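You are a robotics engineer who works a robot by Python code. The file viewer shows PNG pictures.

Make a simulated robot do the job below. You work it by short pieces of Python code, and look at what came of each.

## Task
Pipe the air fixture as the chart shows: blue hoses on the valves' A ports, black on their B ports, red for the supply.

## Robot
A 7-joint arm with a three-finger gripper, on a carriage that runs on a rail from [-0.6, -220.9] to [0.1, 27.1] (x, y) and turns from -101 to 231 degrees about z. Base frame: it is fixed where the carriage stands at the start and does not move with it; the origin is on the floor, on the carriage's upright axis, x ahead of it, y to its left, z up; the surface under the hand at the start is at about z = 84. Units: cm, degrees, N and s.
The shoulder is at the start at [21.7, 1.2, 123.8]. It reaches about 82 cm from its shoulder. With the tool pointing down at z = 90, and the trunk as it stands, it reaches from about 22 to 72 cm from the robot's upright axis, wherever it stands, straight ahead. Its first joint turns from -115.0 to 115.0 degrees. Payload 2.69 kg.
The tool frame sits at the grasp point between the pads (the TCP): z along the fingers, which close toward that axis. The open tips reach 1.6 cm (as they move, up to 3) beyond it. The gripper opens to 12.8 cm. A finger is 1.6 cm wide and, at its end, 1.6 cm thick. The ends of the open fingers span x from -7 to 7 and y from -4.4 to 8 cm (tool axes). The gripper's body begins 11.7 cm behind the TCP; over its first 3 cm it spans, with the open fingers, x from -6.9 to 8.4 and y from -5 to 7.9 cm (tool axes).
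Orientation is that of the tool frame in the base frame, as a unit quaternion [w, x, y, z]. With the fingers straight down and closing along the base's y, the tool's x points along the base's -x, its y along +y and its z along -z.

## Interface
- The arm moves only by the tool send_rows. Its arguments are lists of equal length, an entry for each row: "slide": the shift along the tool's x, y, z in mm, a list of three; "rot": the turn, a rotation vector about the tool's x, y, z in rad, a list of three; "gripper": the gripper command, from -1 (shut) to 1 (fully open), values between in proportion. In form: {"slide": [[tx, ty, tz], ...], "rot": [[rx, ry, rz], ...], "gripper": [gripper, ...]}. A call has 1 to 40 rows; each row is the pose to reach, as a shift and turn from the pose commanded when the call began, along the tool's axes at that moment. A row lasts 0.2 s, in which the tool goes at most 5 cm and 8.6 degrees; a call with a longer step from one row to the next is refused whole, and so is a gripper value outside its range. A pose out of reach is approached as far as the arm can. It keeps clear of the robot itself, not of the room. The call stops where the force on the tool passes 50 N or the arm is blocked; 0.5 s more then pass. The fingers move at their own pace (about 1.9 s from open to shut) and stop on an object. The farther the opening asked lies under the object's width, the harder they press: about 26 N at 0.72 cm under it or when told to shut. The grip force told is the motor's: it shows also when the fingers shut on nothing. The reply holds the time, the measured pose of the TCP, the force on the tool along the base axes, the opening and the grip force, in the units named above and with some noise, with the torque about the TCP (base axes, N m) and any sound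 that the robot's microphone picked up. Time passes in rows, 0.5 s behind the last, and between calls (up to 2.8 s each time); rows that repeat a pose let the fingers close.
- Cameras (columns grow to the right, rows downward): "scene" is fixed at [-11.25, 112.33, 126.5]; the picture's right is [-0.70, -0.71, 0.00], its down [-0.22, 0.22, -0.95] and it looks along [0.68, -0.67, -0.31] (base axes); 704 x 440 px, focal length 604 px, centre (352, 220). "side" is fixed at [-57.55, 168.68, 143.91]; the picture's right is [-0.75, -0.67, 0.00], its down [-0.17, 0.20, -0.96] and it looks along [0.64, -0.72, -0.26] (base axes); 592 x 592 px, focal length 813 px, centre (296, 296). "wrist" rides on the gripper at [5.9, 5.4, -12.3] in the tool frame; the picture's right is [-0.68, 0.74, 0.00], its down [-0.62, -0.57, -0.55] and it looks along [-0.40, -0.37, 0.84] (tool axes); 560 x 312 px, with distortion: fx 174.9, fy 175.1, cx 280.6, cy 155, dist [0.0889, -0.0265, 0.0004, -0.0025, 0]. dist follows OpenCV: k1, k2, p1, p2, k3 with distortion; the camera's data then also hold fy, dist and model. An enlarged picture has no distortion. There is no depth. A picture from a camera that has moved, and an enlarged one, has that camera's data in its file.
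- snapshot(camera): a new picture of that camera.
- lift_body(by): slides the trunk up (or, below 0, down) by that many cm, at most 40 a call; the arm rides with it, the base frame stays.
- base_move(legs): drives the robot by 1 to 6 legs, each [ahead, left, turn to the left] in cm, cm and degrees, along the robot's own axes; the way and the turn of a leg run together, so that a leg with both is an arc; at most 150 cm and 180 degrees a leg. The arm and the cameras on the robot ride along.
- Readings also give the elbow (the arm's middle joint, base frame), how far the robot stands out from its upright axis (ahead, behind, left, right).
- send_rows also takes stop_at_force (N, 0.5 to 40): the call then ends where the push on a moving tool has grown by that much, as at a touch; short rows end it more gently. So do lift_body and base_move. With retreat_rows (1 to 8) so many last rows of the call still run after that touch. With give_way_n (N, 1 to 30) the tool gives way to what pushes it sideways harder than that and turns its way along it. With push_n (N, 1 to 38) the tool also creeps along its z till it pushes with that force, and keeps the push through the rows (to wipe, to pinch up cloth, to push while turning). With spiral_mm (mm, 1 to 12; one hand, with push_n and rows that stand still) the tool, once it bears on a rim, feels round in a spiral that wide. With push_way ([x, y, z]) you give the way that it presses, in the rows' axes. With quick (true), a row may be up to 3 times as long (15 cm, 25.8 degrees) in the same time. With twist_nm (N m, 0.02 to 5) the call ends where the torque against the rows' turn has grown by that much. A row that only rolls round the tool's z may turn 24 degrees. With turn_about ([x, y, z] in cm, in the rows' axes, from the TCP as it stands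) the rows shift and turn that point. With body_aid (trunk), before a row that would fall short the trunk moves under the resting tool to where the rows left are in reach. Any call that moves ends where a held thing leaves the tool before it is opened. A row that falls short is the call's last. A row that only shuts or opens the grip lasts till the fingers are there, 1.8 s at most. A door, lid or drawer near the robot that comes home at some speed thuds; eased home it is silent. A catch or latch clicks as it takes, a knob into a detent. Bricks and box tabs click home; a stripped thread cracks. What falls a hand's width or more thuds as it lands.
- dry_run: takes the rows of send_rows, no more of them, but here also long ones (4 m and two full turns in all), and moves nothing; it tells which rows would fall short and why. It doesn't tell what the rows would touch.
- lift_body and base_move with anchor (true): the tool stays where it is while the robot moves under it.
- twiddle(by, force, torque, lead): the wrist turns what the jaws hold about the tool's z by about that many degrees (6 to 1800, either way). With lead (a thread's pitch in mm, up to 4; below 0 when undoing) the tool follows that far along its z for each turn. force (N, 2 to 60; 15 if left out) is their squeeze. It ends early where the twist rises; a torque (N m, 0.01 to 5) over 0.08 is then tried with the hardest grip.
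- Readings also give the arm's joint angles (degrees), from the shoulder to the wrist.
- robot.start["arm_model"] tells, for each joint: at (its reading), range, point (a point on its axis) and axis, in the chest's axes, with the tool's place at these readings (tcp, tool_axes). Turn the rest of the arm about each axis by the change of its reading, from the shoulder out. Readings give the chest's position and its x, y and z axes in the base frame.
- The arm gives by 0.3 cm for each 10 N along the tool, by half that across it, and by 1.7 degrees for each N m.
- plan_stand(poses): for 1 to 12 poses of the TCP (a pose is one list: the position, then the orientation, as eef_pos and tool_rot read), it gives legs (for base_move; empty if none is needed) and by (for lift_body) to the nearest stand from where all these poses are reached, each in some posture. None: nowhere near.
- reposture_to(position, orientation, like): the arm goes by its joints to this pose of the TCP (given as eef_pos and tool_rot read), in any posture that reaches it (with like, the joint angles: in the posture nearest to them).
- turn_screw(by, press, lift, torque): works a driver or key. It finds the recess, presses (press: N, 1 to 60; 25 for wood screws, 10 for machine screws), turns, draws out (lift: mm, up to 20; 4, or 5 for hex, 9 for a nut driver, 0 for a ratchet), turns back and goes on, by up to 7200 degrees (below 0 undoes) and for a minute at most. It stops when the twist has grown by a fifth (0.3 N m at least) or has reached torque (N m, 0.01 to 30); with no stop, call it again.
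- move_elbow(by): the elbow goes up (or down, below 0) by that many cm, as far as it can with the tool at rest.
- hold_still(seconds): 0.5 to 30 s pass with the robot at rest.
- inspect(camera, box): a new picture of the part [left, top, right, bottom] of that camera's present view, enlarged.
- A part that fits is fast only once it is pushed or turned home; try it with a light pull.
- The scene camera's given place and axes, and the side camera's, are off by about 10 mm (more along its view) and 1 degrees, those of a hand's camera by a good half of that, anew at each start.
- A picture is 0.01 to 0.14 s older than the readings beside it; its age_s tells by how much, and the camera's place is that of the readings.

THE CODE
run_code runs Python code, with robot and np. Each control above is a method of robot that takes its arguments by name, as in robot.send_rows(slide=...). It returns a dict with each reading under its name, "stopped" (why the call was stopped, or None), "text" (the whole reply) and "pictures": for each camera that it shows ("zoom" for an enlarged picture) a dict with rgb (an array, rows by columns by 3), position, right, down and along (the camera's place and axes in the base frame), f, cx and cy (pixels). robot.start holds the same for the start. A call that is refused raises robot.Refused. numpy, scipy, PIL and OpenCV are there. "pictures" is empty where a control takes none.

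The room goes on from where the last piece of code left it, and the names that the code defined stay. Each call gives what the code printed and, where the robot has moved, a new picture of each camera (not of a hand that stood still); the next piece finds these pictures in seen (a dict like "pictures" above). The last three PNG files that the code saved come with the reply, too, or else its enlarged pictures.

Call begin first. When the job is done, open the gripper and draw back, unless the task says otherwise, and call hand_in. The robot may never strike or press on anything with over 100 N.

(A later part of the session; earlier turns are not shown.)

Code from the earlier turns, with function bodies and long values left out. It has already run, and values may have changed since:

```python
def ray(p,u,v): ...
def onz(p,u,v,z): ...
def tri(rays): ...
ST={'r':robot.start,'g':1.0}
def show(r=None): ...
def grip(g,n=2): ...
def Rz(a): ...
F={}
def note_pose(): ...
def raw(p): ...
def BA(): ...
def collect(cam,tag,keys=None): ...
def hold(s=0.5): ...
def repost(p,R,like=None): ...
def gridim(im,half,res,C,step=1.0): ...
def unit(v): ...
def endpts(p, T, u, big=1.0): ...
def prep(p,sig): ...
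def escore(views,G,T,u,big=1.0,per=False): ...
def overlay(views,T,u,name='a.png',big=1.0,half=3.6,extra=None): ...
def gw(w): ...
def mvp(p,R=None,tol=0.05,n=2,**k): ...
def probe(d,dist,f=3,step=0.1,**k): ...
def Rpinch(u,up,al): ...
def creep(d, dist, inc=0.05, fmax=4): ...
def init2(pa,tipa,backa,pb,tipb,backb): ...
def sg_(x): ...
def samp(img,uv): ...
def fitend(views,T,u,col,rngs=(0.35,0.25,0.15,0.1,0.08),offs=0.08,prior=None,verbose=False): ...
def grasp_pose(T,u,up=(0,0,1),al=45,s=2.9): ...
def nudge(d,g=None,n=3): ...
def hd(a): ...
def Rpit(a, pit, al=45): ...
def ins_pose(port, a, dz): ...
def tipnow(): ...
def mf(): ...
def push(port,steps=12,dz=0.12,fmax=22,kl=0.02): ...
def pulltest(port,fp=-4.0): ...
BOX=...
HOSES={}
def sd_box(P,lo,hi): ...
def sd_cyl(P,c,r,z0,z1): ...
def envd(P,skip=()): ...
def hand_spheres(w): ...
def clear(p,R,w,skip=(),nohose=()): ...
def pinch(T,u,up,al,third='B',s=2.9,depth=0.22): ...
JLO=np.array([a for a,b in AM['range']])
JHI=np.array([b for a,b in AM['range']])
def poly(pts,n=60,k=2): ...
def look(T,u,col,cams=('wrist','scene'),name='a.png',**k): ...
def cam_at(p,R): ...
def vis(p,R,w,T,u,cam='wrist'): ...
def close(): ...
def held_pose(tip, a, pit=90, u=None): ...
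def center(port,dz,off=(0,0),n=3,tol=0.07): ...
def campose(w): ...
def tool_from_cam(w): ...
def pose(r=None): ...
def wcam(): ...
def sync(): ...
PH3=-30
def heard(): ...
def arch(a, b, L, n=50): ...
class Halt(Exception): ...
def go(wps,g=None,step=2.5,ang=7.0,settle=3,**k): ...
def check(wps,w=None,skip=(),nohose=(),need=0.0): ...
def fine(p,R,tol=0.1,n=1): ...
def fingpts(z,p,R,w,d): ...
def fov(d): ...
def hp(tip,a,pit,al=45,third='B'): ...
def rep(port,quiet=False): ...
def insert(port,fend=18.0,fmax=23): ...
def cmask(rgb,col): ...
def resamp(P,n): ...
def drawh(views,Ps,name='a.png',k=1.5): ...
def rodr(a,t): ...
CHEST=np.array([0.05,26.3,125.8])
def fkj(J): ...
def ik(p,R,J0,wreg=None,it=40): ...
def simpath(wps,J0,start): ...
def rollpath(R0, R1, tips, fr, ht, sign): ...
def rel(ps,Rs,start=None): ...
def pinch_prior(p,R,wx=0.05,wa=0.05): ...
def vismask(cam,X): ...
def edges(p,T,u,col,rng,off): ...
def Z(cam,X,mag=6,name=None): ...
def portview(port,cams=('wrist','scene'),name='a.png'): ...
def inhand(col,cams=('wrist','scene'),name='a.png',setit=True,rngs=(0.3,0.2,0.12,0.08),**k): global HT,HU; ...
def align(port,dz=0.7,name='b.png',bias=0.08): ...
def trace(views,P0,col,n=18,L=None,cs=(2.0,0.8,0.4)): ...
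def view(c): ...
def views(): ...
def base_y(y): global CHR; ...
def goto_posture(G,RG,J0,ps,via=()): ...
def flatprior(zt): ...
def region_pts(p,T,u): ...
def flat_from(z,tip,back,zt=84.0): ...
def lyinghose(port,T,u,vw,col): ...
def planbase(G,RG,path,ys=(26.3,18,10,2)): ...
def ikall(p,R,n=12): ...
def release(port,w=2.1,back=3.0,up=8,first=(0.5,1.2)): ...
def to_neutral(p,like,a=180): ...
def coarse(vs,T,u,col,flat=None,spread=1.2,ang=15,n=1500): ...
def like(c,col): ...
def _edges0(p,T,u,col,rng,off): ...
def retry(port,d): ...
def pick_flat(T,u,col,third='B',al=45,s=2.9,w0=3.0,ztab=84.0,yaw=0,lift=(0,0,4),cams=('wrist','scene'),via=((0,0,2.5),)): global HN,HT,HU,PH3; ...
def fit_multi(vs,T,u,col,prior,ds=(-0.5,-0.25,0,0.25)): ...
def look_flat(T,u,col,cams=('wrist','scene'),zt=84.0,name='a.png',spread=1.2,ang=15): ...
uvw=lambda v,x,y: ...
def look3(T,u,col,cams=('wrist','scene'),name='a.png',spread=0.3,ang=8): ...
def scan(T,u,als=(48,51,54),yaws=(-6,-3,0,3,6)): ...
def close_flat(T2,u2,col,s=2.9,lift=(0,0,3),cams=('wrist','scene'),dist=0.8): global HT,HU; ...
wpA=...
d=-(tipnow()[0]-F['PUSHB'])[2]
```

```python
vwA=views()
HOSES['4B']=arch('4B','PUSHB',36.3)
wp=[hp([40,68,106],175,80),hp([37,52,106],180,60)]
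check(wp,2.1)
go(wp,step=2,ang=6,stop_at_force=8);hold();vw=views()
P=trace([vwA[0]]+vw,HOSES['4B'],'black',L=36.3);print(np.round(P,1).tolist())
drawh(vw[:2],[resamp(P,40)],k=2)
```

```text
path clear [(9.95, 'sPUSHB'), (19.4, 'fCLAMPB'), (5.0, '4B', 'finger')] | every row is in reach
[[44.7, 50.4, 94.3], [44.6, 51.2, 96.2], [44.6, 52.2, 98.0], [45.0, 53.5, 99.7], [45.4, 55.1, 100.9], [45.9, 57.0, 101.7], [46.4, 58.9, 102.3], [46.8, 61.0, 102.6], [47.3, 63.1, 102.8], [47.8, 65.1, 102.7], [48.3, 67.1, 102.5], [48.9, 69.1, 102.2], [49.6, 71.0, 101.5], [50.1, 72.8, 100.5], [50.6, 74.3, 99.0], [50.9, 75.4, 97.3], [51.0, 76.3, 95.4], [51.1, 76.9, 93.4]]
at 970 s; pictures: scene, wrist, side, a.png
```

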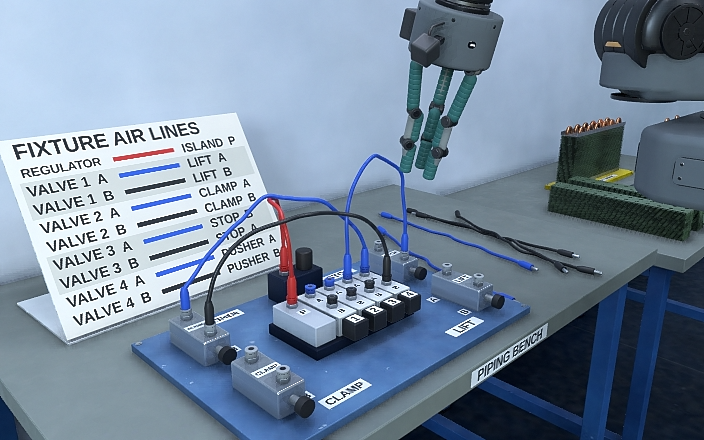

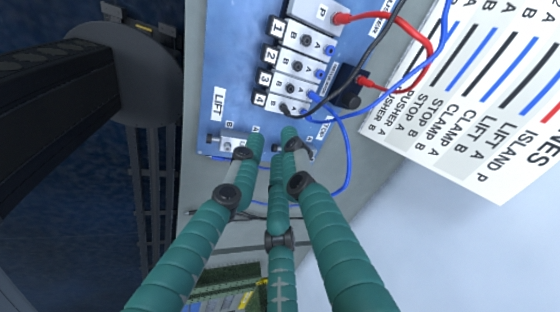

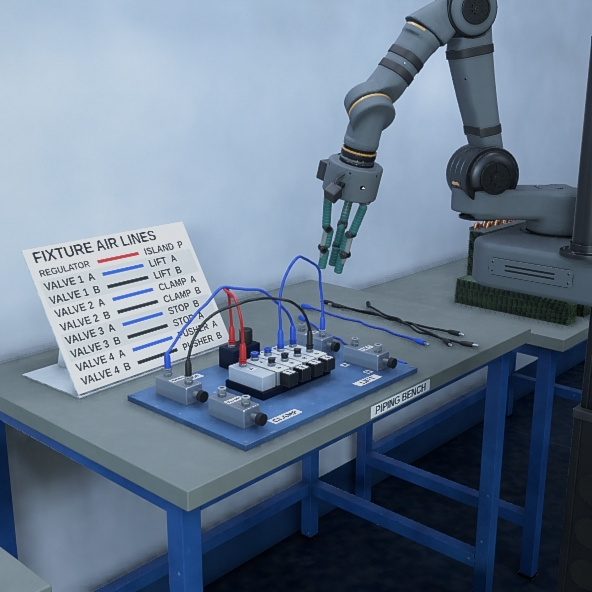

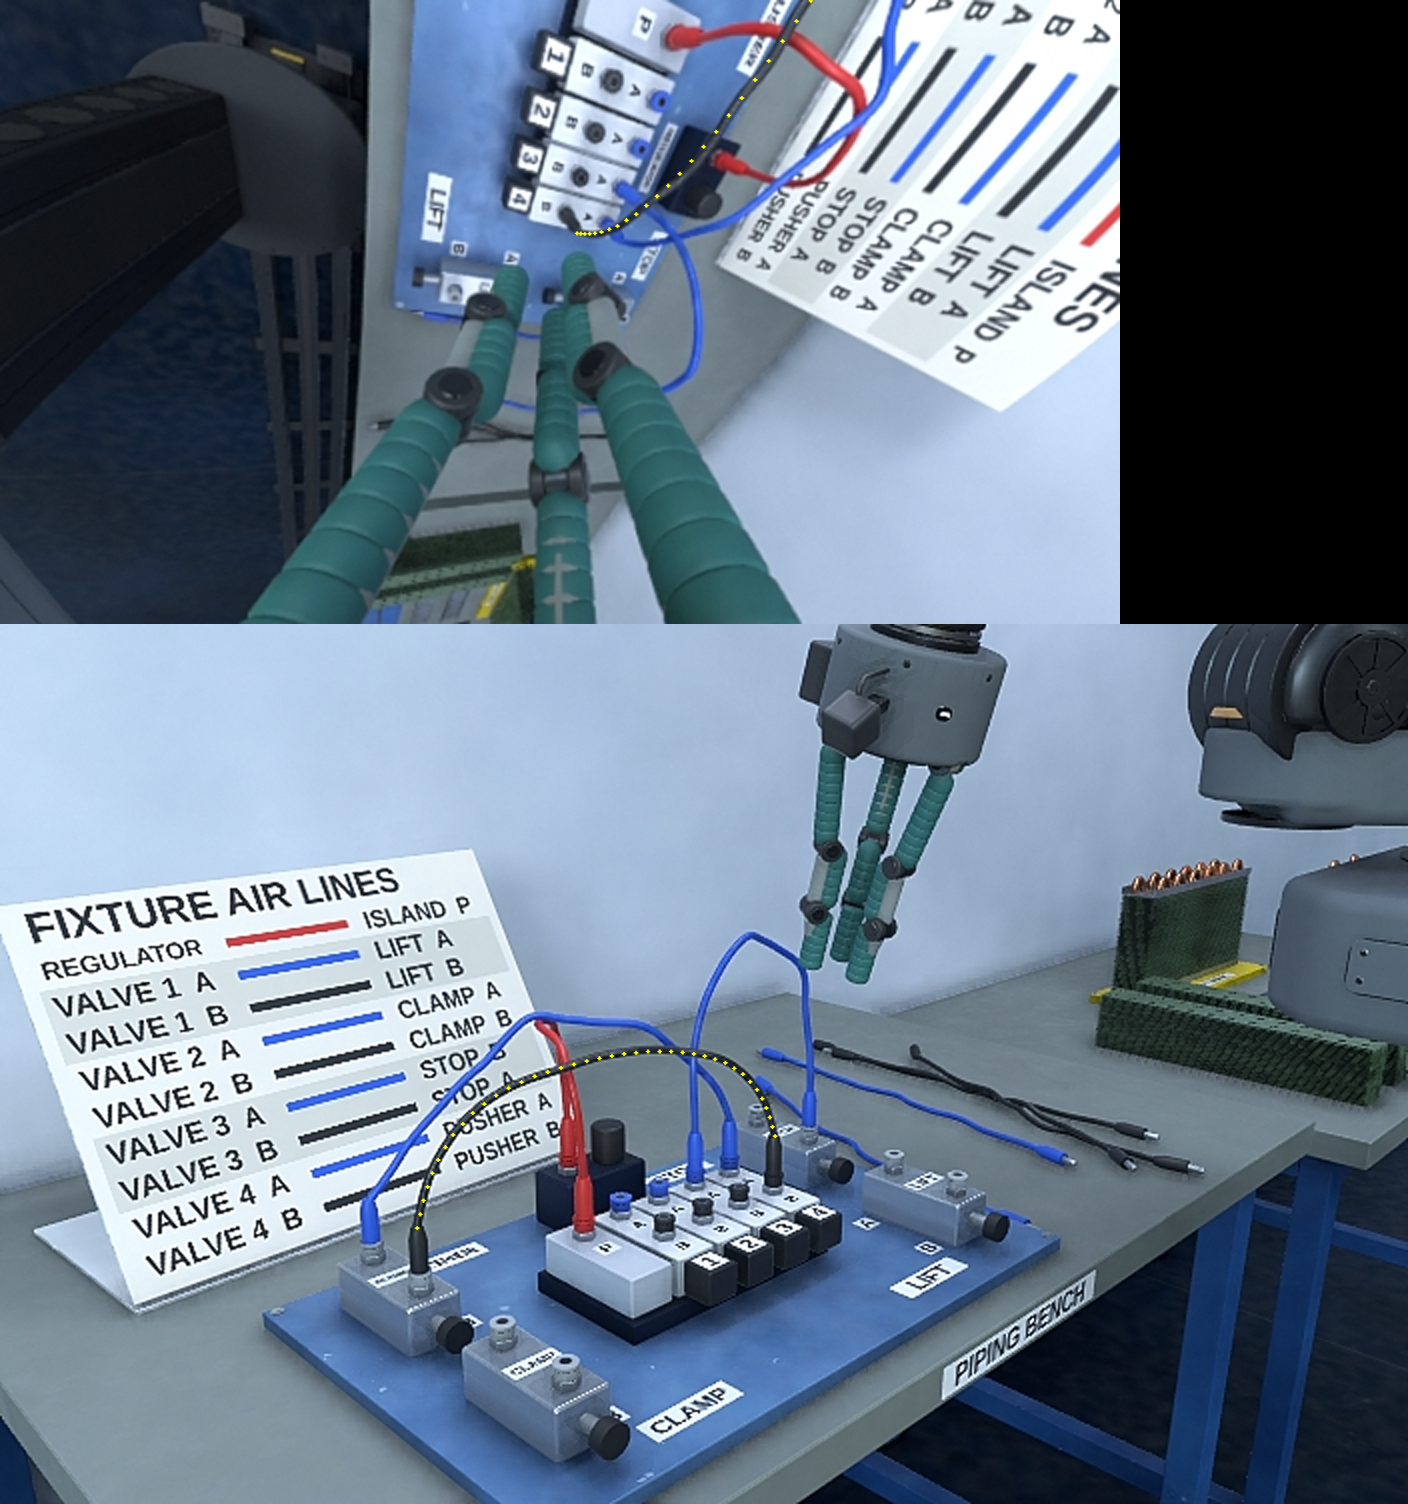

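```python
HOSES['4B']=resamp(P,70)
print(CHEST,ST['r']['joint angles'])
T0=np.array([37.5,17.6,84.6]);u0=hd(180)
G,RG=pinch(T0,u0,[0,0,1],45,'B')
for a in (100,110,120,130,140):
    path=[hp([36,18,100],180,0),hp([33,30,118],135,0),hp([33,55,118],100,10),hp([36,70,105],a,55),hp(F['CLAMPA']+[0,0,2],a,90),hp(F['CLAMPA']-[0,0,2],a,90)]
    print('a',a,clear(*hp(F['CLAMPA']-[0,0,1.5],a,90),1.6,skip=('CLAMPA',)));_=planbase(G,RG,path,ys=(26.5,))
for tip,a in (([32,45,85.8],252),([34,44.5,85.8],258),([30.5,46,85.8],248),([35,47,85.8],258)):
    print(tip,a,[clear(*pinch(np.array(tip),hd(a),[0,0,1],al,'B'),2.0) for al in (45,50)])
print(BOX)
```

```text
[  0.05  23.23 125.8 ] [-41.6, -14.8, 3.6, 139.3, -33.9, 35.6, 97.8]
a 100 ((0.23, 'fCLAMPA'), (14.2, 'fCLAMPB'), (6.7, '4B', 'finger'))
a 110 ((0.23, 'fCLAMPA'), (13.5, 'fCLAMPB'), (6.7, '4B', 'finger'))
a 120 ((0.23, 'fCLAMPA'), (12.8, 'fCLAMPB'), (6.9, '4B', 'finger'))
a 130 ((0.23, 'fCLAMPA'), (12.2, 'fCLAMPB'), (7.1, '4B', 'finger'))
a 140 ((0.23, 'fCLAMPA'), (11.7, 'fCLAMPB'), (7.3, '4B', 'finger'))
[32, 45, 85.8] 252 [((-0.1, 'plate'), (2.9, 'sol'), (4.3, '4B', 'body')), ((-0.05, 'plate'), (4.2, 'sol'), (4.1, '4B', 'body'))]
[34, 44.5, 85.8] 258 [((-0.1, 'plate'), (2.8, 'sol'), (3.9, '4B', 'body')), ((-0.05, 'plate'), (4.1, 'sol'), (3.5, '4B', 'body'))]
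[30.5, 46, 85.8] 248 [((-0.1, 'plate'), (3.1, 'sol'), (4.9, '4B', 'body')), ((-0.05, 'plate'), (4.3, 'sol'), (4.8, '4B', 'body'))]
[35, 47, 85.8] 258 [((-0.82, 'sol'), (2.9, 'sol'), (3.8, '4B', 'body')), ((-0.62, 'sol'), (3.9, 'sol'), (3.3, '4B', 'body'))]
{'table': ([25.8, -9.5, 70], [98, 100, 84.0]), 'plate': ([29.7, 32.8, 84], [61.8, 83.1, 85.2]), 'STOP': ([49.4, 37.0, 85], [58.8, 40.8, 88.9]), 'LIFT': ([34.4, 37.0, 85], [43.8, 40.8, 88.9]), 'PUSH': ([49.4, 75.0, 85], [58.8, 78.8, 88.9]), 'CLAMP': ([34.4, 75.0, 85], [43.8, 78.8, 88.9]), 'STOProd': ([46.5, 37.7, 85.8], [49.4, 40.1, 88.2]), 'LIFTrod': ([31.5, 37.7, 85.8], [34.4, 40.1, 88.2]), 'PUSHrod': ([46.5, 75.7, 85.8], [49.4, 78.1, 88.2]), 'CLAMProd': ([31.5, 75.7, 85.8], [34.4, 78.1, 88.2]), 'island': ([41.5, 48.5, 85], [51.0, 67.6, 89.8]), 'islbase': ([41, 47.5, 85], [51.7, 68.5, 86.3]), 'sol': ([38.5, 48.8, 86], [41.5, 63.1, 89.6]), 'reg': ([56.1, 53.2, 85], [60.4, 61.0, 89.8]), 'wall': ([99, -300, 0], [120, 300, 300])}
at 970 s; pictures: none, as the robot has not moved
```

```python
print(JLO,JHI)
y0=CHEST[1];CHEST[1]=26.5
for a in (100,120,140,160,180,200,220):
    for al in (45,):
        p,R=hp(F['CLAMPA']-[0,0,2],a,90,al);print(a,[np.round(j).tolist() for j in ikall(p,R)])
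print('pick',[np.round(j).tolist() for j in ikall(G,RG)])
for J0 in ikall(G,RG):
    a=130
    path=[hp([36,18,100],180,0),hp([33,30,118],135,0),hp([33,55,118],100,10),hp([36,70,105],a,55),hp(F['CLAMPA']+[0,0,2],a,90),hp(F['CLAMPA']-[0,0,2],a,90)]
    for k in range(1,7): print(k,simpath(path[:k],J0,(G,RG)))
CHEST[1]=y0
```

```text
[-112. -135.  -18.    2. -164. -164. -172.] [112. 135. 155. 147. 164. 164. 172.]
100 []
120 []
140 []
160 [[-80.0, 7.0, 75.0, 72.0, -77.0, 65.0, 151.0], [-87.0, 16.0, 75.0, 70.0, 138.0, -64.0, 4.0], [-51.0, -32.0, 78.0, 64.0, -71.0, 75.0, 146.0], [-42.0, -43.0, 81.0, 55.0, 156.0, -80.0, 7.0], [-29.0, -59.0, 92.0, 30.0, -72.0, 96.0, 126.0], [-105.0, 39.0, 79.0, 59.0, -76.0, 65.0, 139.0]]
180 [[-89.0, 20.0, 67.0, 98.0, 97.0, -48.0, 21.0], [-33.0, -56.0, 71.0, 83.0, -82.0, 59.0, 159.0], [0.0, -92.0, 92.0, 28.0, 156.0, -84.0, -12.0], [-62.0, -17.0, 66.0, 99.0, 108.0, -52.0, 23.0], [-24.0, -67.0, 74.0, 74.0, 136.0, -63.0, 5.0], [-4.0, -88.0, 86.0, 42.0, -73.0, 77.0, 128.0]]
200 [[-64.0, -10.0, 63.0, 119.0, -142.0, 54.0, -162.0], [-83.0, 19.0, 63.0, 118.0, 57.0, -53.0, 45.0], [-94.0, 36.0, 63.0, 114.0, -153.0, 50.0, -165.0], [10.0, -101.0, 77.0, 66.0, 123.0, -52.0, -9.0], [-9.0, -81.0, 69.0, 88.0, -98.0, 49.0, 165.0], [-45.0, -38.0, 63.0, 114.0, 79.0, -51.0, 40.0], [23.0, -112.0, 84.0, 47.0, -76.0, 58.0, 126.0]]
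220 [[-91.0, 44.0, 62.0, 124.0, 22.0, -60.0, 47.0], [25.0, -108.0, 72.0, 79.0, -111.0, 35.0, 159.0], [-67.0, 8.0, 62.0, 131.0, 34.0, -68.0, 54.0], [-42.0, -32.0, 62.0, 127.0, 46.0, -62.0, 54.0], [44.0, -125.0, 81.0, 55.0, 111.0, -33.0, -35.0], [-18.0, -65.0, 63.0, 115.0, -149.0, 51.0, -165.0], [14.0, -99.0, 69.0, 89.0, 77.0, -38.0, 10.0]]
pick [[1.0, 12.0, 80.0, 78.0, -32.0, 78.0, 3.0], [58.0, -63.0, 93.0, 43.0, -31.0, 109.0, -1.0], [33.0, -32.0, 82.0, 72.0, -25.0, 84.0, 5.0], [44.0, -46.0, 85.0, 63.0, -151.0, -91.0, -122.0], [-23.0, 43.0, 84.0, 66.0, -40.0, 88.0, -6.0], [-45.0, 70.0, 100.0, 25.0, -156.0, -120.0, -129.0]]
1 (0.0, 48, array([ -0.,  13.,  52.,  99., -35.,  88.,  -2.]))
2 (0.0, 32, array([  2.,  22.,  15., 115., -23., 114.,   8.]))
3 (0.0, 5, array([-39.,  42., -13., 138.,  14.,  81.,  66.]))
4 (0.0, 5, array([-75.,  21.,  32.,  94., -30.,  67., 122.]))
5 (2.65, 5, array([-66.,  -8.,  91.,  19., -75., 116., 119.]))
6 (3.23, 5, array([-66.,  -8.,  95.,  19., -72., 110., 125.]))
1 (0.0, 43, array([ 68., -76.,  68.,  59., -36., 121.,  -6.]))
2 (0.0, 17, array([ 95., -97.,  43.,  66., -14., 129.,  30.]))
3 (0.0, 2, array([  94., -132.,   29.,   83.,   19.,   66.,  112.]))
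4 (0.0, 2, array([  6., -82.,  58.,  42., -41., 104., 125.]))
5 (6.2, 2, array([-72.,  -2.,  94.,  14., -79., 122., 114.]))
6 (6.2, 2, array([-67.,  -7.,  96.,  17., -73., 111., 124.]))
1 (0.0, 56, array([ 37., -38.,  55.,  91., -28.,  95.,   2.]))
2 (0.0, 36, array([ 44., -40.,  18., 110.,  -7., 108.,  26.]))
3 (0.0, 6, array([  8., -45., -12., 137.,  30.,  55., 103.]))
4 (0.0, 6, array([-36., -32.,  34.,  90., -30.,  72., 134.]))
5 (3.83, 5, array([-105.,   43.,   97.,    7.,  -81.,  116.,  107.]))
6 (3.83, 5, array([-65., -10.,  95.,  18., -72., 111., 124.]))
1 (0.0, 13, array([  49.,  -53.,   58.,   83., -145., -102., -116.]))
2 (0.0, 13, array([  52.,  -50.,   21.,  106., -116., -109.,  -82.]))
3 (0.0, 13, array([  30.,  -75.,   -2.,  127., -123.,  -49.,  -42.]))
4 (0.01, 2, array([  -4.,  -71.,   49.,   61., -161.,  -91.,    5.]))
5 (6.82, 1, array([ -27.,  -59.,   92.,   14., -163., -130.,   33.]))
6 (8.07, 1, array([ -65.,   -8.,   93.,   14., -163., -127.,   22.]))
1 (0.0, 62, array([-28.,  50.,  57.,  85., -45.,  98., -13.]))
2 (0.0, 39, array([-27.,  62.,  25.,  99., -37., 125.,  -5.]))
3 (0.0, 20, array([-69.,  82.,   2., 123.,   8.,  88.,  56.]))
4 (0.0, 20, array([-90.,  41.,  36.,  86., -31.,  70., 115.]))
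5 (3.78, 14, array([-38., -44.,  92.,  18., -78., 127., 120.]))
6 (5.09, 14, array([-64., -11.,  95.,  18., -72., 111., 125.]))
1 (0.0, 9, array([ -60.,   86.,   76.,   39., -149., -134., -124.]))
2 (0.0, 9, array([ -52.,   89.,   38.,   76., -117., -144.,  -85.]))
3 (0.0, 9, array([ -95.,  107.,   15.,  105., -120.,  -92.,  -67.]))
4 (2.4, 3, array([-107.,   63.,   49.,   58., -161.,  -92.,  -26.]))
5 (6.16, 2, array([ -64.,  -11.,   94.,    4., -159., -139.,   26.]))
6 (7.92, 2, array([ -64.,  -11.,   97.,    4., -159., -135.,   26.]))
at 970 s; pictures: none, as the robot has not moved
```

```python
wp=[hp([36,35,106],180,30),hp([37.5,17.6,92],180,0)]
check(wp,3.0);go(wp,g=gw(3.0),step=2.5,ang=7,stop_at_force=8);hold()
T,u,vs=look_flat(T0,u0,'blue')
scan(T,u,als=(45,),yaws=(0,))
```

```text
path clear [(7.13, 'table'), (14.0, 'table'), (9.4, '4B', 'finger')] | every row is in reach
coarse 0.97
tip [37.29 17.66 84.64] u [-0.98  0.19 -0.  ] {'inl': [56, 50], 'off': [[-0.09, 0.02]]}
45 [(0, (13.6, 'body'), 6.7)]
at 988 s; pictures: scene, wrist, side, a.png
```

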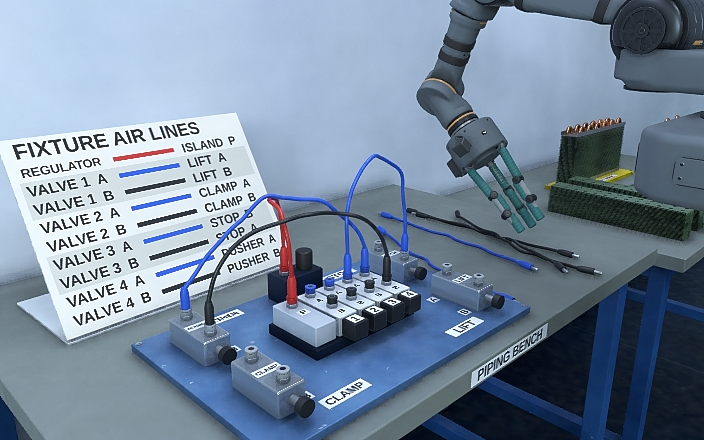

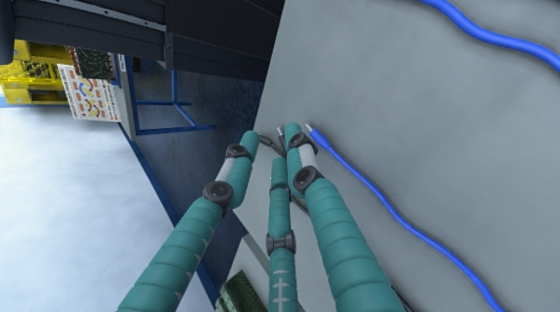

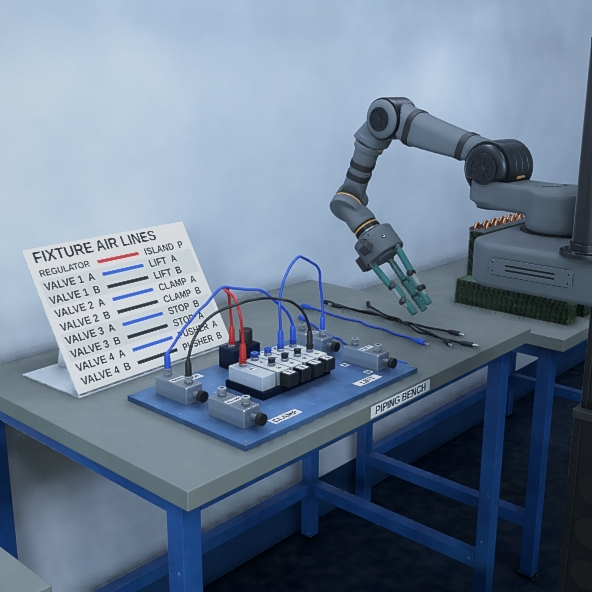

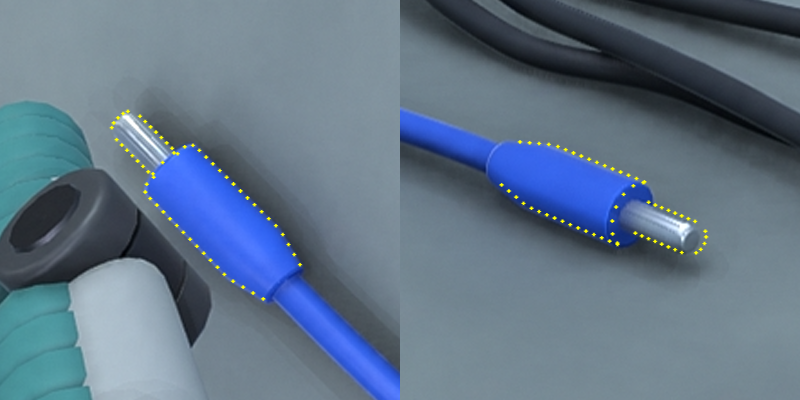

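```python
im=pick_flat(T,u,'blue',al=46)
```

```text
coarse 0.7
tip [36.89 17.68 84.6 ] u [-0.98  0.2  -0.  ] {'inl': [19], 'off': []}
lateral 0.01 yaw -0.6 along 0.4
coarse 0.59
tip [36.32 17.63 84.6 ] u [-0.99  0.13 -0.  ] {'inl': [10], 'off': []}
lateral -0.0 yaw 3.8 along 0.56
coarse 0.36
tip [36.92 18.34 84.6 ] u [-0.91  0.42  0.  ] {'inl': [9], 'off': []}
lateral 0.06 yaw -16.8 along -0.37
coarse 0.5
tip [36.65 17.55 84.6 ] u [-0.99  0.16 -0.  ] {'inl': [14], 'off': []}
lateral -0.03 yaw 15.5 along 0.02
Traceback (most recent call last):
  File "code132", line 2, in <module>
    im=pick_flat(T,u,'blue',al=46)
  File "code106", line 12, in pick_flat
    if np.linalg.norm(dC)>1.0 or abs(yw)>22 or it==3: raise Halt('end moved')
                                                      ^^^^^^^^^^^^^^^^^^^^^^^
Halt: end moved
at 997 s; pictures: scene, wrist, side, b.png
```

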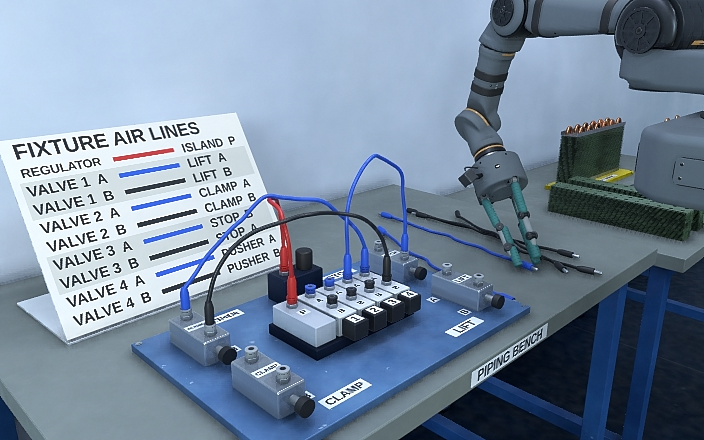

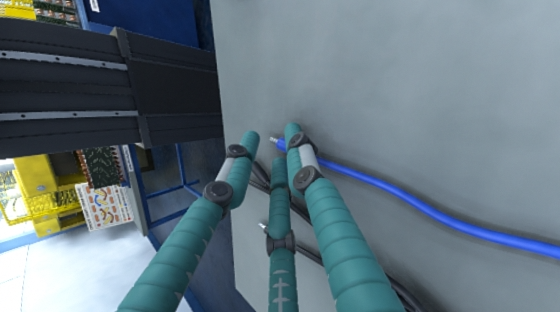

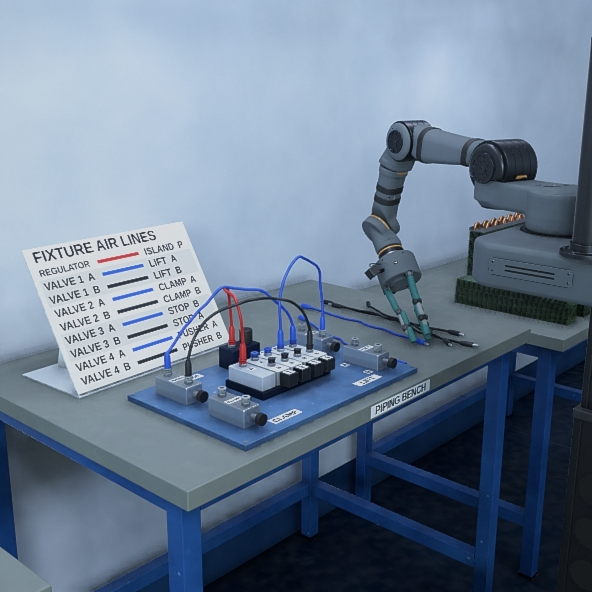

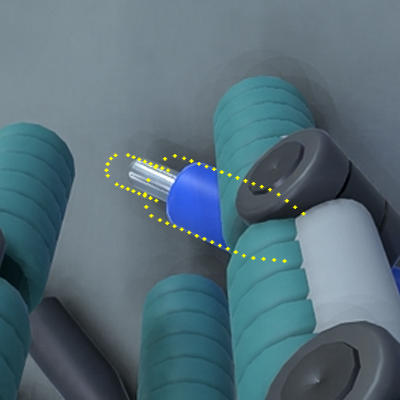

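```python
u=unit([u[0],u[1],0]);T[2]=84.6
G,RG=pinch(T,u,[0,0,1],46,'B');sync()
go([(G+[0,0,0.65],RG)],step=0.4,ang=3,stop_at_force=5);hold()
T2,u2,vs=look3(T,u,'blue',spread=0)
```

```text
tip [37.18 17.54 84.56] u [-0.98  0.18 -0.03] {'inl': [37, 43], 'off': [[-0.05, 0.05]]} pinch frame [ 0.11 -1.11  3.17] [0.01 0.7  0.71]
at 1000 s; pictures: scene, wrist, side, a.png
```

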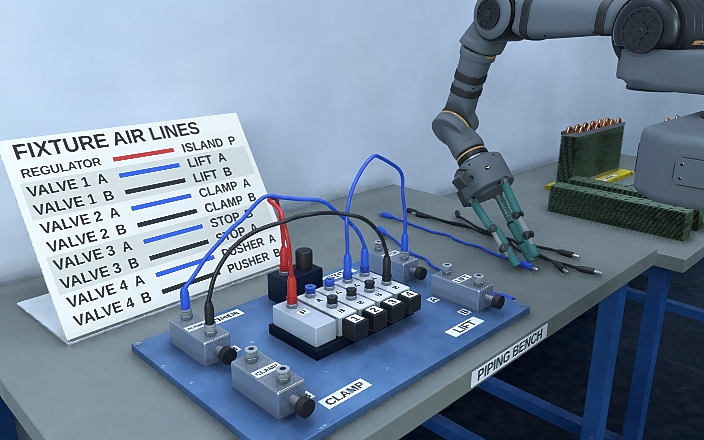

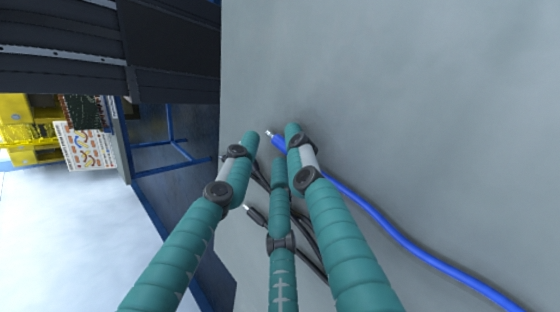

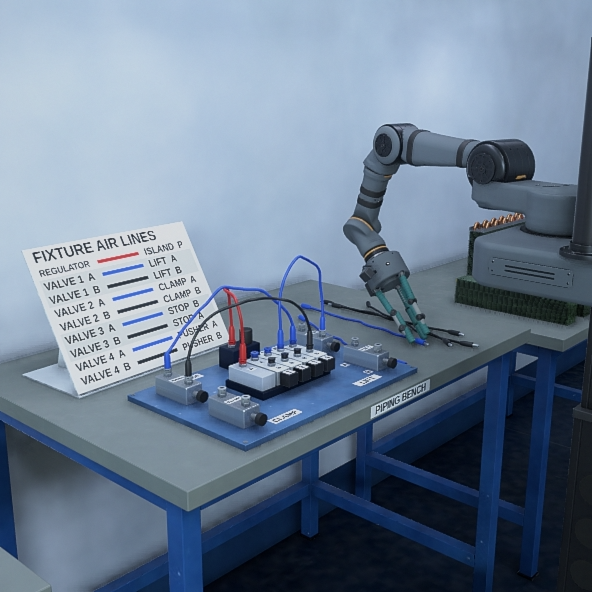

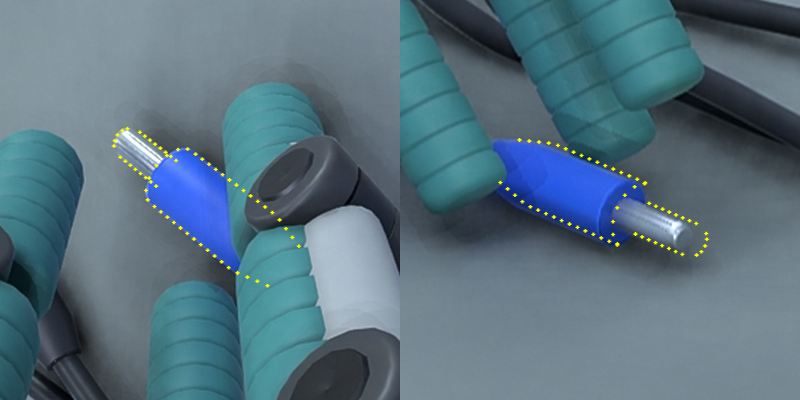

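```python
def center_close(T2,u2,col,zt=84.0,s=2.9,cams=('wrist','scene'),lift=(0,0,3)):
    T2=T2.copy();T2[2]=zt+0.6;u2=unit([u2[0],u2[1],0])
    p,R=sync();Q=R@Rz(PH3-90);tgt=p+Q@np.array([0,-0.77,2.72]);d=T2-s*u2-tgt;h=-d[2];d[2]=0;print('centre by',d,'height',h)
    nudge(d,g=gw(1.9),n=3);grip(gw(1.9),1)
    return close_flat(T2,u2,col,s,lift,cams,dist=h+0.5)
im=center_close(T2,u2,'blue')
```

```text
centre by [-0.08 -0.09  0.  ] height 0.589844899467522
touch [41.52 16.67 87.2 ] [ 0.54 -0.32  3.04]
t 1005.2 p [41.49 16.78 87.14] z [-0.68  0.13 -0.72] y [ 0.52  0.78 -0.35] F [-0.2, 0.3, -0.1] T [0.0, 0.0, 0.02] w 1.65 ff 25.7 J [12.1, -2.0, 79.1, 81.7, -19.8, 74.5, 9.6] stop None {}
tip [37.24 17.35 87.41] u [-0.99  0.15 -0.02] {'inl': [20, 43], 'off': [[-0.02, 0.03]]} | pinch pt [ 0.01 -0.71  2.86] u [0.04 0.7  0.71] angle 44.6 moved [-0.04 -0.08 -0.04]
at 1007 s; pictures: scene, wrist, side, a.png
```

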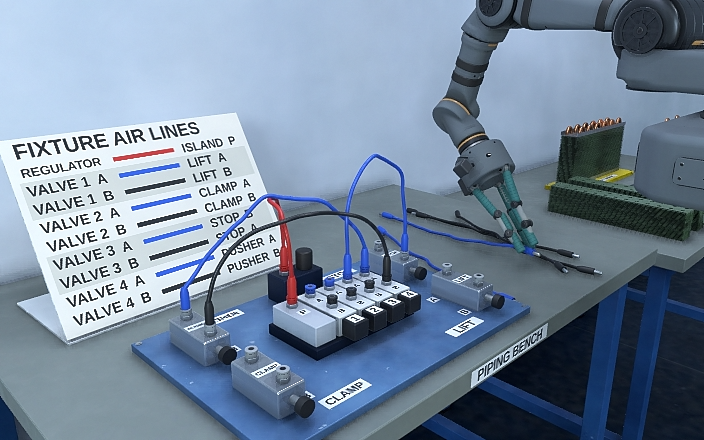

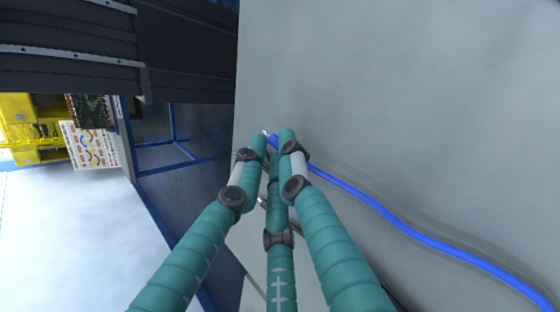

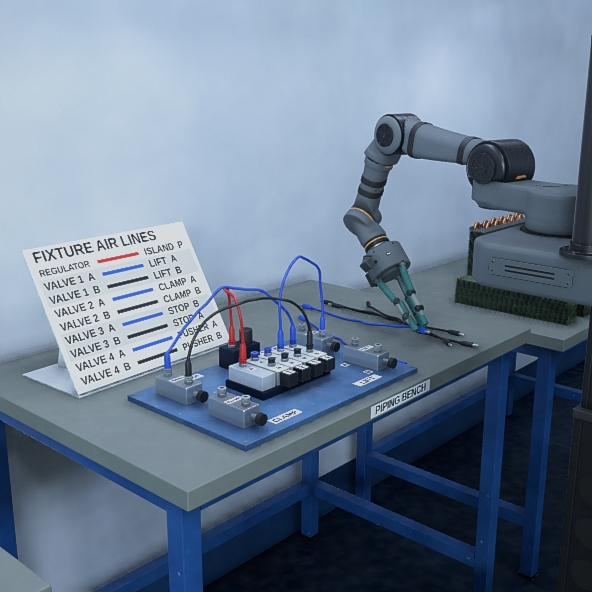

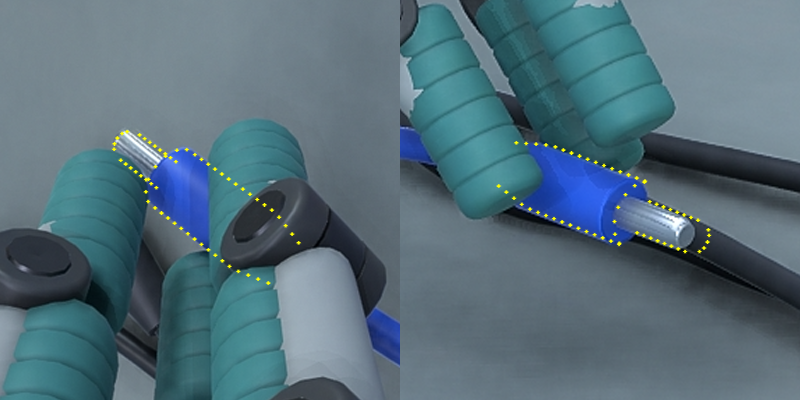

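```python
wp=[held_pose([39,18,100],170,0),held_pose([39,22,112],160,0),held_pose([37,28,122],140,-10)]
print(simpath(wp,ST['r']['joint angles'],pose()));check(wp,1.6)
go(wp,step=2,ang=6,stop_at_force=8);base_y(26.3);hold(1.0);show()
```

```text
(0.0, 29, array([ 17.,  -2.,  27.,  97., -26., 135.,   2.]))
path clear [(3.87, 'table'), (10.8, 'table'), (14.6, '3A', 'body')] | every row is in reach
base [-0.12, 26.03, 0.2] None
t 1026.3 p [ 40.58  27.84 123.77] z [-0.59  0.57 -0.57] y [ 0.8   0.45 -0.38] F [0.0, -0.1, 0.3] T [0.03, 0.02, -0.01] w 1.65 ff 26.0 J [16.6, -1.4, 27.0, 98.0, -24.8, 133.4, 2.5] stop None {}
at 1026 s; pictures: scene, wrist, side
```

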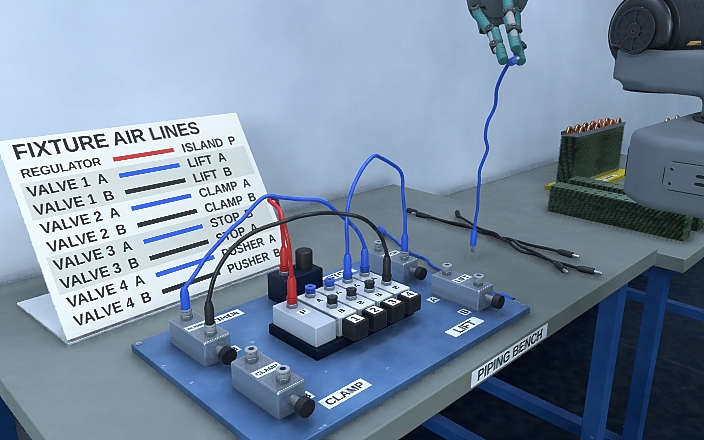

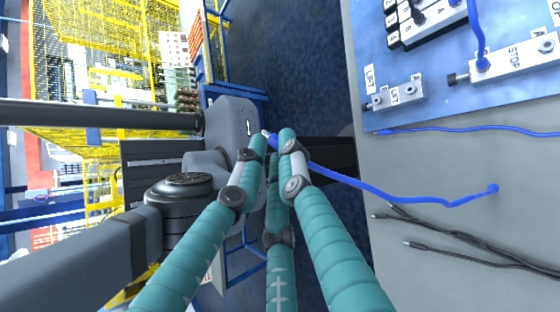

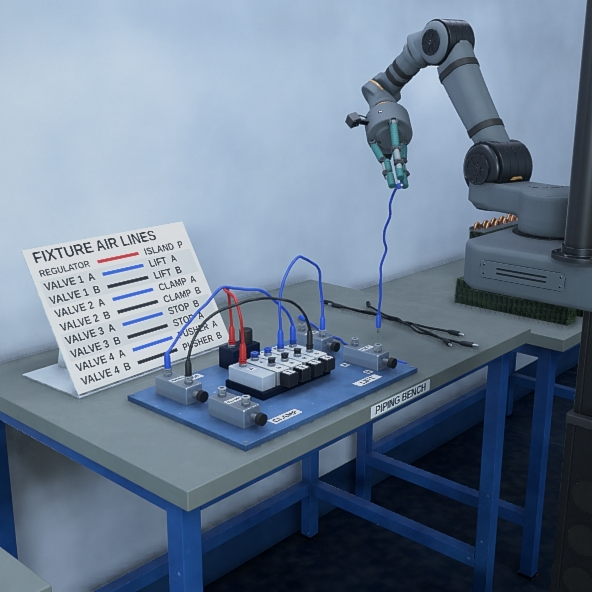

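```python
vw=views()
for a,pit in ((100,-10),(110,-10),(120,0),(110,-25)):
    wp=[held_pose([37,30,130],140,-10),held_pose([33,43,131],125,pit),held_pose([30.5,57,131],a,pit),held_pose([30.5,57,123],a,pit),held_pose([33,65,116],a+15,15),held_pose([38,73,105],a+35,55),held_pose(F['CLAMPA']+[0,0,3],158,90),held_pose(F['CLAMPA']-[0,0,2],158,90)]
    print(a,pit);[print('  ',k,simpath(wp[:k],ST['r']['joint angles'],pose())) for k in (1,2,3,4,5,6,8)]
X,e=tri([ray(vw[1],472,252),ray(vw[0],493,188)]);print(X,e)
```

```text
100 -10
   1 (1.89, 4, array([ 31., -22.,  21.,  88., -38., 160.,  -6.]))
   2 (1.89, 4, array([ 10.,  -0.,  -0., 113.,  -8., 133.,  25.]))
   3 (1.89, 1, array([-45.,  71., -16., 129.,   2., 125.,  37.]))
   4 (1.89, 1, array([-47.,  74.,  -7., 142.,  13., 102.,  33.]))
   5 (1.89, 1, array([-69.,  54.,   7., 117.,  14.,  74.,  72.]))
   6 (1.89, 1, array([-83.,  31.,  37.,  84., -30.,  67., 114.]))
   8 (1.89, 1, array([-95.,  26.,  75.,  70., -79.,  61., 151.]))
110 -10
   1 (1.89, 4, array([ 31., -22.,  21.,  88., -38., 160.,  -6.]))
   2 (1.89, 4, array([ 10.,  -0.,  -0., 113.,  -8., 133.,  25.]))
   3 (1.89, 3, array([-28.,  38., -15., 128.,   8., 119.,  44.]))
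   4 (1.89, 3, array([-31.,  44.,  -6., 142.,  17.,  99.,  36.]))
   5 (1.89, 3, array([-55.,  34.,   8., 116.,  13.,  76.,  69.]))
   6 (1.89, 3, array([-75.,  21.,  34.,  90., -29.,  62., 109.]))
   8 (1.89, 3, array([-89.,  18.,  74.,  73., -79.,  61., 153.]))
120 0
   1 (1.89, 4, array([ 31., -22.,  21.,  88., -38., 160.,  -6.]))
   2 (1.89, 4, array([  6.,  -0.,  -6., 109., -12., 133.,  33.]))
   3 (1.89, 4, array([-22.,  13., -13., 115.,   6., 114.,  59.]))
   4 (1.89, 4, array([-25.,  19.,  -8., 131.,  15.,  95.,  52.]))
   5 (1.89, 4, array([-42.,  13.,  11., 112.,  11.,  79.,  66.]))
   6 (1.89, 4, array([-66.,   8.,  31.,  95., -27.,  58., 104.]))
   8 (1.89, 4, array([-81.,   7.,  73.,  75., -78.,  62., 156.]))
110 -25
   1 (1.89, 4, array([ 31., -22.,  21.,  88., -38., 160.,  -6.]))
   2 (1.89, 3, array([ 14.,  -2.,  11., 120.,  -4., 134.,  14.]))
   3 (1.89, 3, array([-10.,  16.,  -9., 144.,  25., 111.,  34.]))
   4 (1.89, 2, array([-34.,  55.,  13., 145.,  17., 102.,  14.]))
   5 (1.89, 2, array([-60.,  41.,   9., 114.,  11.,  78.,  67.]))
   6 (1.89, 2, array([-79.,  26.,  35.,  88., -29.,  63., 107.]))
   8 (1.89, 2, array([-92.,  23.,  74.,  71., -79.,  61., 152.]))
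[50.16 19.59 85.12] [0.161, 0.161]
at 1026 s; pictures: none, as the robot has not moved
```

```python
wp=[held_pose([37,33,127],135,-5),held_pose([35,41,131],125,0),held_pose([30,53,131],115,0),held_pose([28.5,61,129],112,0)]
print(simpath(wp,ST['r']['joint angles'],pose()));check(wp,1.6)
go(wp,step=1.2,ang=4,stop_at_force=8);hold(1.5);show();vw=views()
```

```text
(0.0, 2, array([-47.,  47., -15., 122.,   8., 109.,  58.]))
path clear [(31.31, 'sSTOPB'), (37.5, 'wall'), (22.2, '3A', 'finger')] | every row is in reach
t 1043.5 p [ 30.27  56.77 131.45] z [-0.21  0.68 -0.7 ] y [ 0.95 -0.04 -0.32] F [-0.5, -0.6, -1.2] T [0.03, 0.01, 0.01] w 1.65 ff 25.5 J [-39.8, 35.1, -17.4, 124.6, 11.5, 104.8, 63.1] stop None {}
at 1044 s; pictures: scene, wrist, side
```

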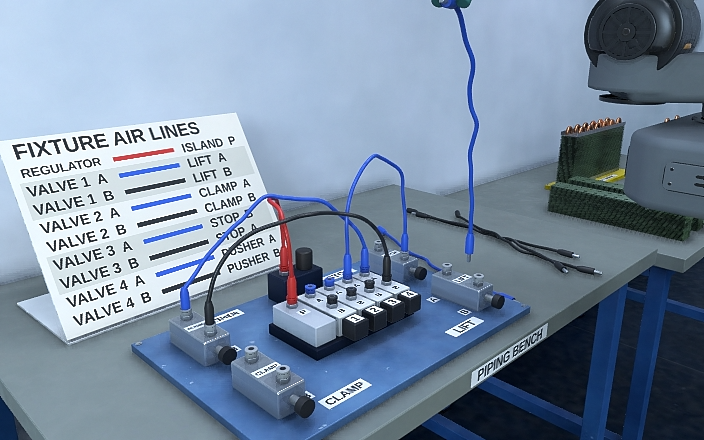

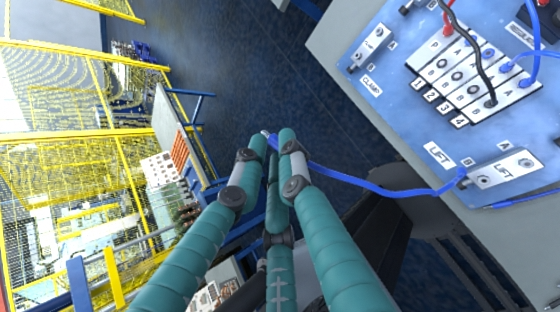

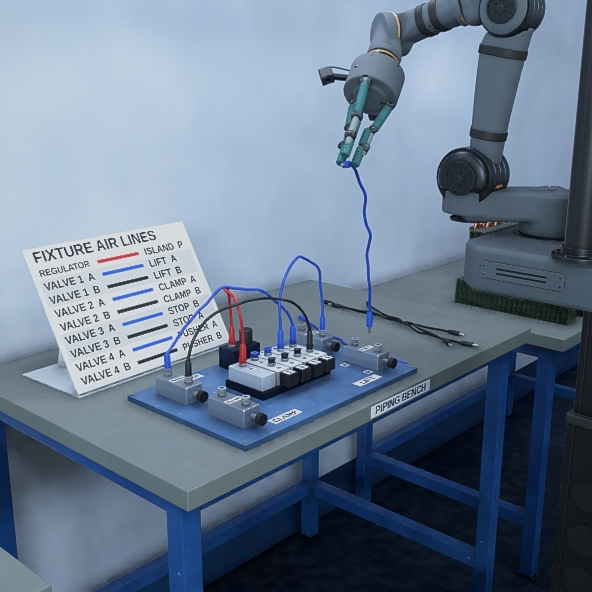

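```python
X,e=tri([ray(vw[1],469.5,263),ray(vw[0],466,178),ray(vw[2],369.5,332)]);print(X,e)
zs=[Z(c,X+[0,0,2],4) for c in ('wrist','scene','side')];_=overlay(zs,X,np.array([0,0,-1.]),'a.png',half=6)
```

```text
[35.43 41.96 93.71] [0.482, 0.866, 0.508]
at 1044 s; pictures: a.png
```

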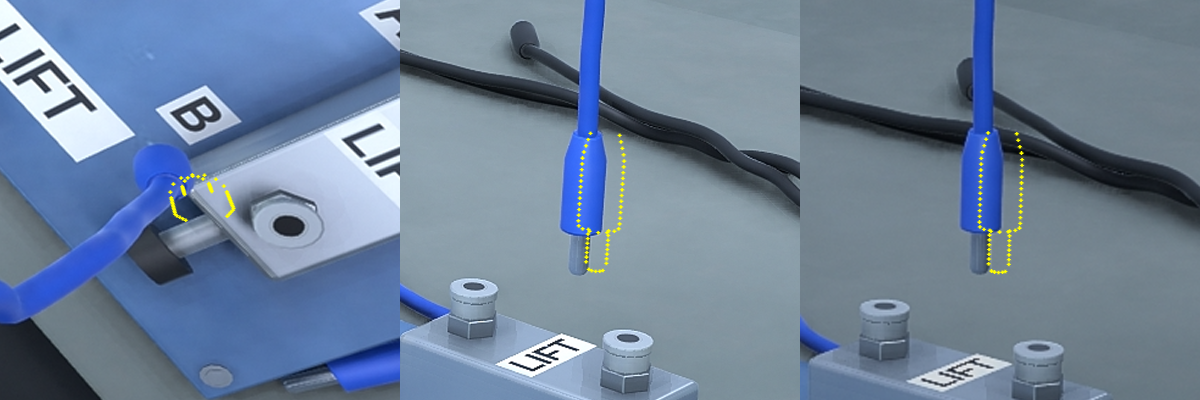

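```python
wp=[held_pose([26.7,63.5,127],112,0),held_pose([26.7,63.5,120],112,0),held_pose([29,68.5,115],120,15)]
print(simpath(wp,ST['r']['joint angles'],pose()));check(wp,1.6)
go(wp,step=0.7,ang=3,stop_at_force=6);hold(1.0);show()
```

```text
(0.0, 1, array([-65.,  38.,   5., 123.,  19.,  66.,  77.]))
path clear [(26.32, 'sP'), (32.2, 's4B'), (19.7, '4B', 'finger')] | every row is in reach
t 1053.2 p [ 30.93  65.24 118.62] z [-0.2   0.47 -0.86] y [ 0.98  0.03 -0.2 ] F [-0.3, -0.6, 0.3] T [-0.01, 0.01, 0.01] w 1.65 ff 25.7 J [-72.3, 49.3, 7.7, 119.9, 18.3, 68.2, 73.7] stop None {}
at 1053 s; pictures: scene, wrist, side
```

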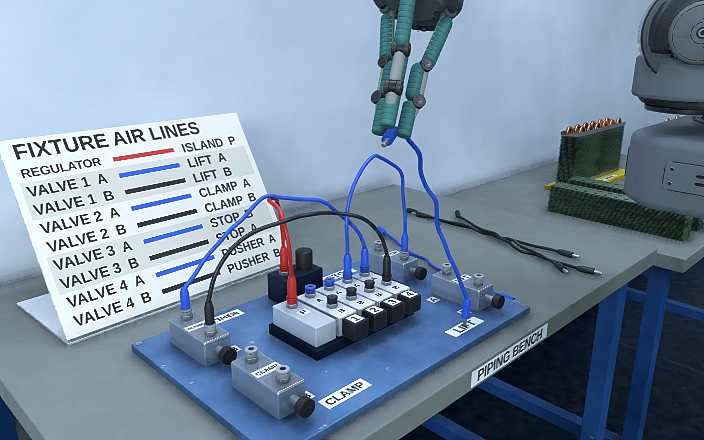

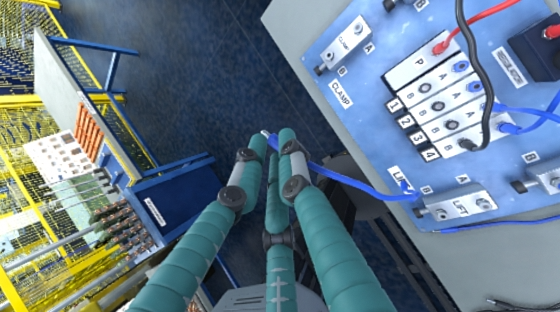

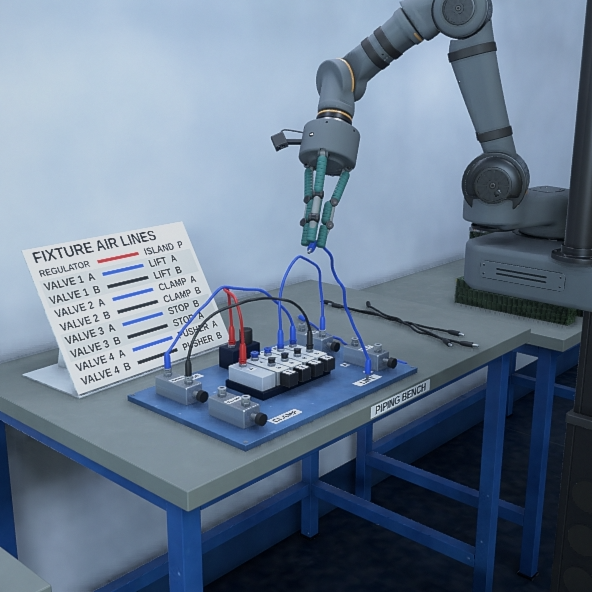

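```python
vw=views();X=onz(vw[1],463,326,85.4);print(X)
zs=[Z(c,X+[0,0,2],4) for c in ('wrist','scene','side')];_=overlay(zs,X,np.array([0,0,-1.]),'a.png',half=6)
```

```text
[33.33 46.3  85.4 ]
at 1053 s; pictures: a.png
```

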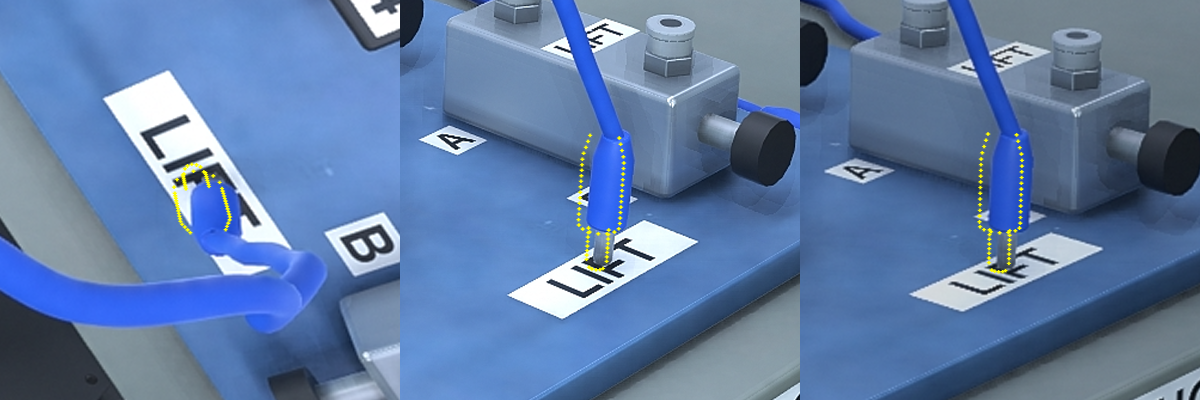

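```python
wp=[held_pose([31,73,113.5],128,20),held_pose([34,76,110],135,30),held_pose([38.5,78,103],152,62)]
print(simpath(wp,ST['r']['joint angles'],pose()));check(wp,1.6)
go(wp,step=0.7,ang=3,stop_at_force=6);hold(1.0);show()
X=np.array([33.3,47.5,86]);zs=[Z(c,X,4) for c in ('wrist','scene','side')];_=overlay(zs,X+[0,-2,0],np.array([0,-1,0.]),'a.png',half=6)
```

```text
(0.0, 29, array([-82.,  23.,  45.,  76., -38.,  67., 109.]))
path clear [(14.36, 'fCLAMPB'), (28.1, 'fCLAMPB'), (11.4, '4B', 'finger')] | every row is in reach
t 1063.1 p [ 38.38  77.82 107.94] z [ 0.28 -0.08 -0.96] y [0.81 0.55 0.19] F [0.1, 0.5, -0.2] T [0.0, 0.02, -0.01] w 1.65 ff 26.0 J [-82.0, 22.2, 44.9, 76.7, -37.8, 65.4, 110.2] stop None {}
at 1066 s; pictures: scene, wrist, side, a.png
```

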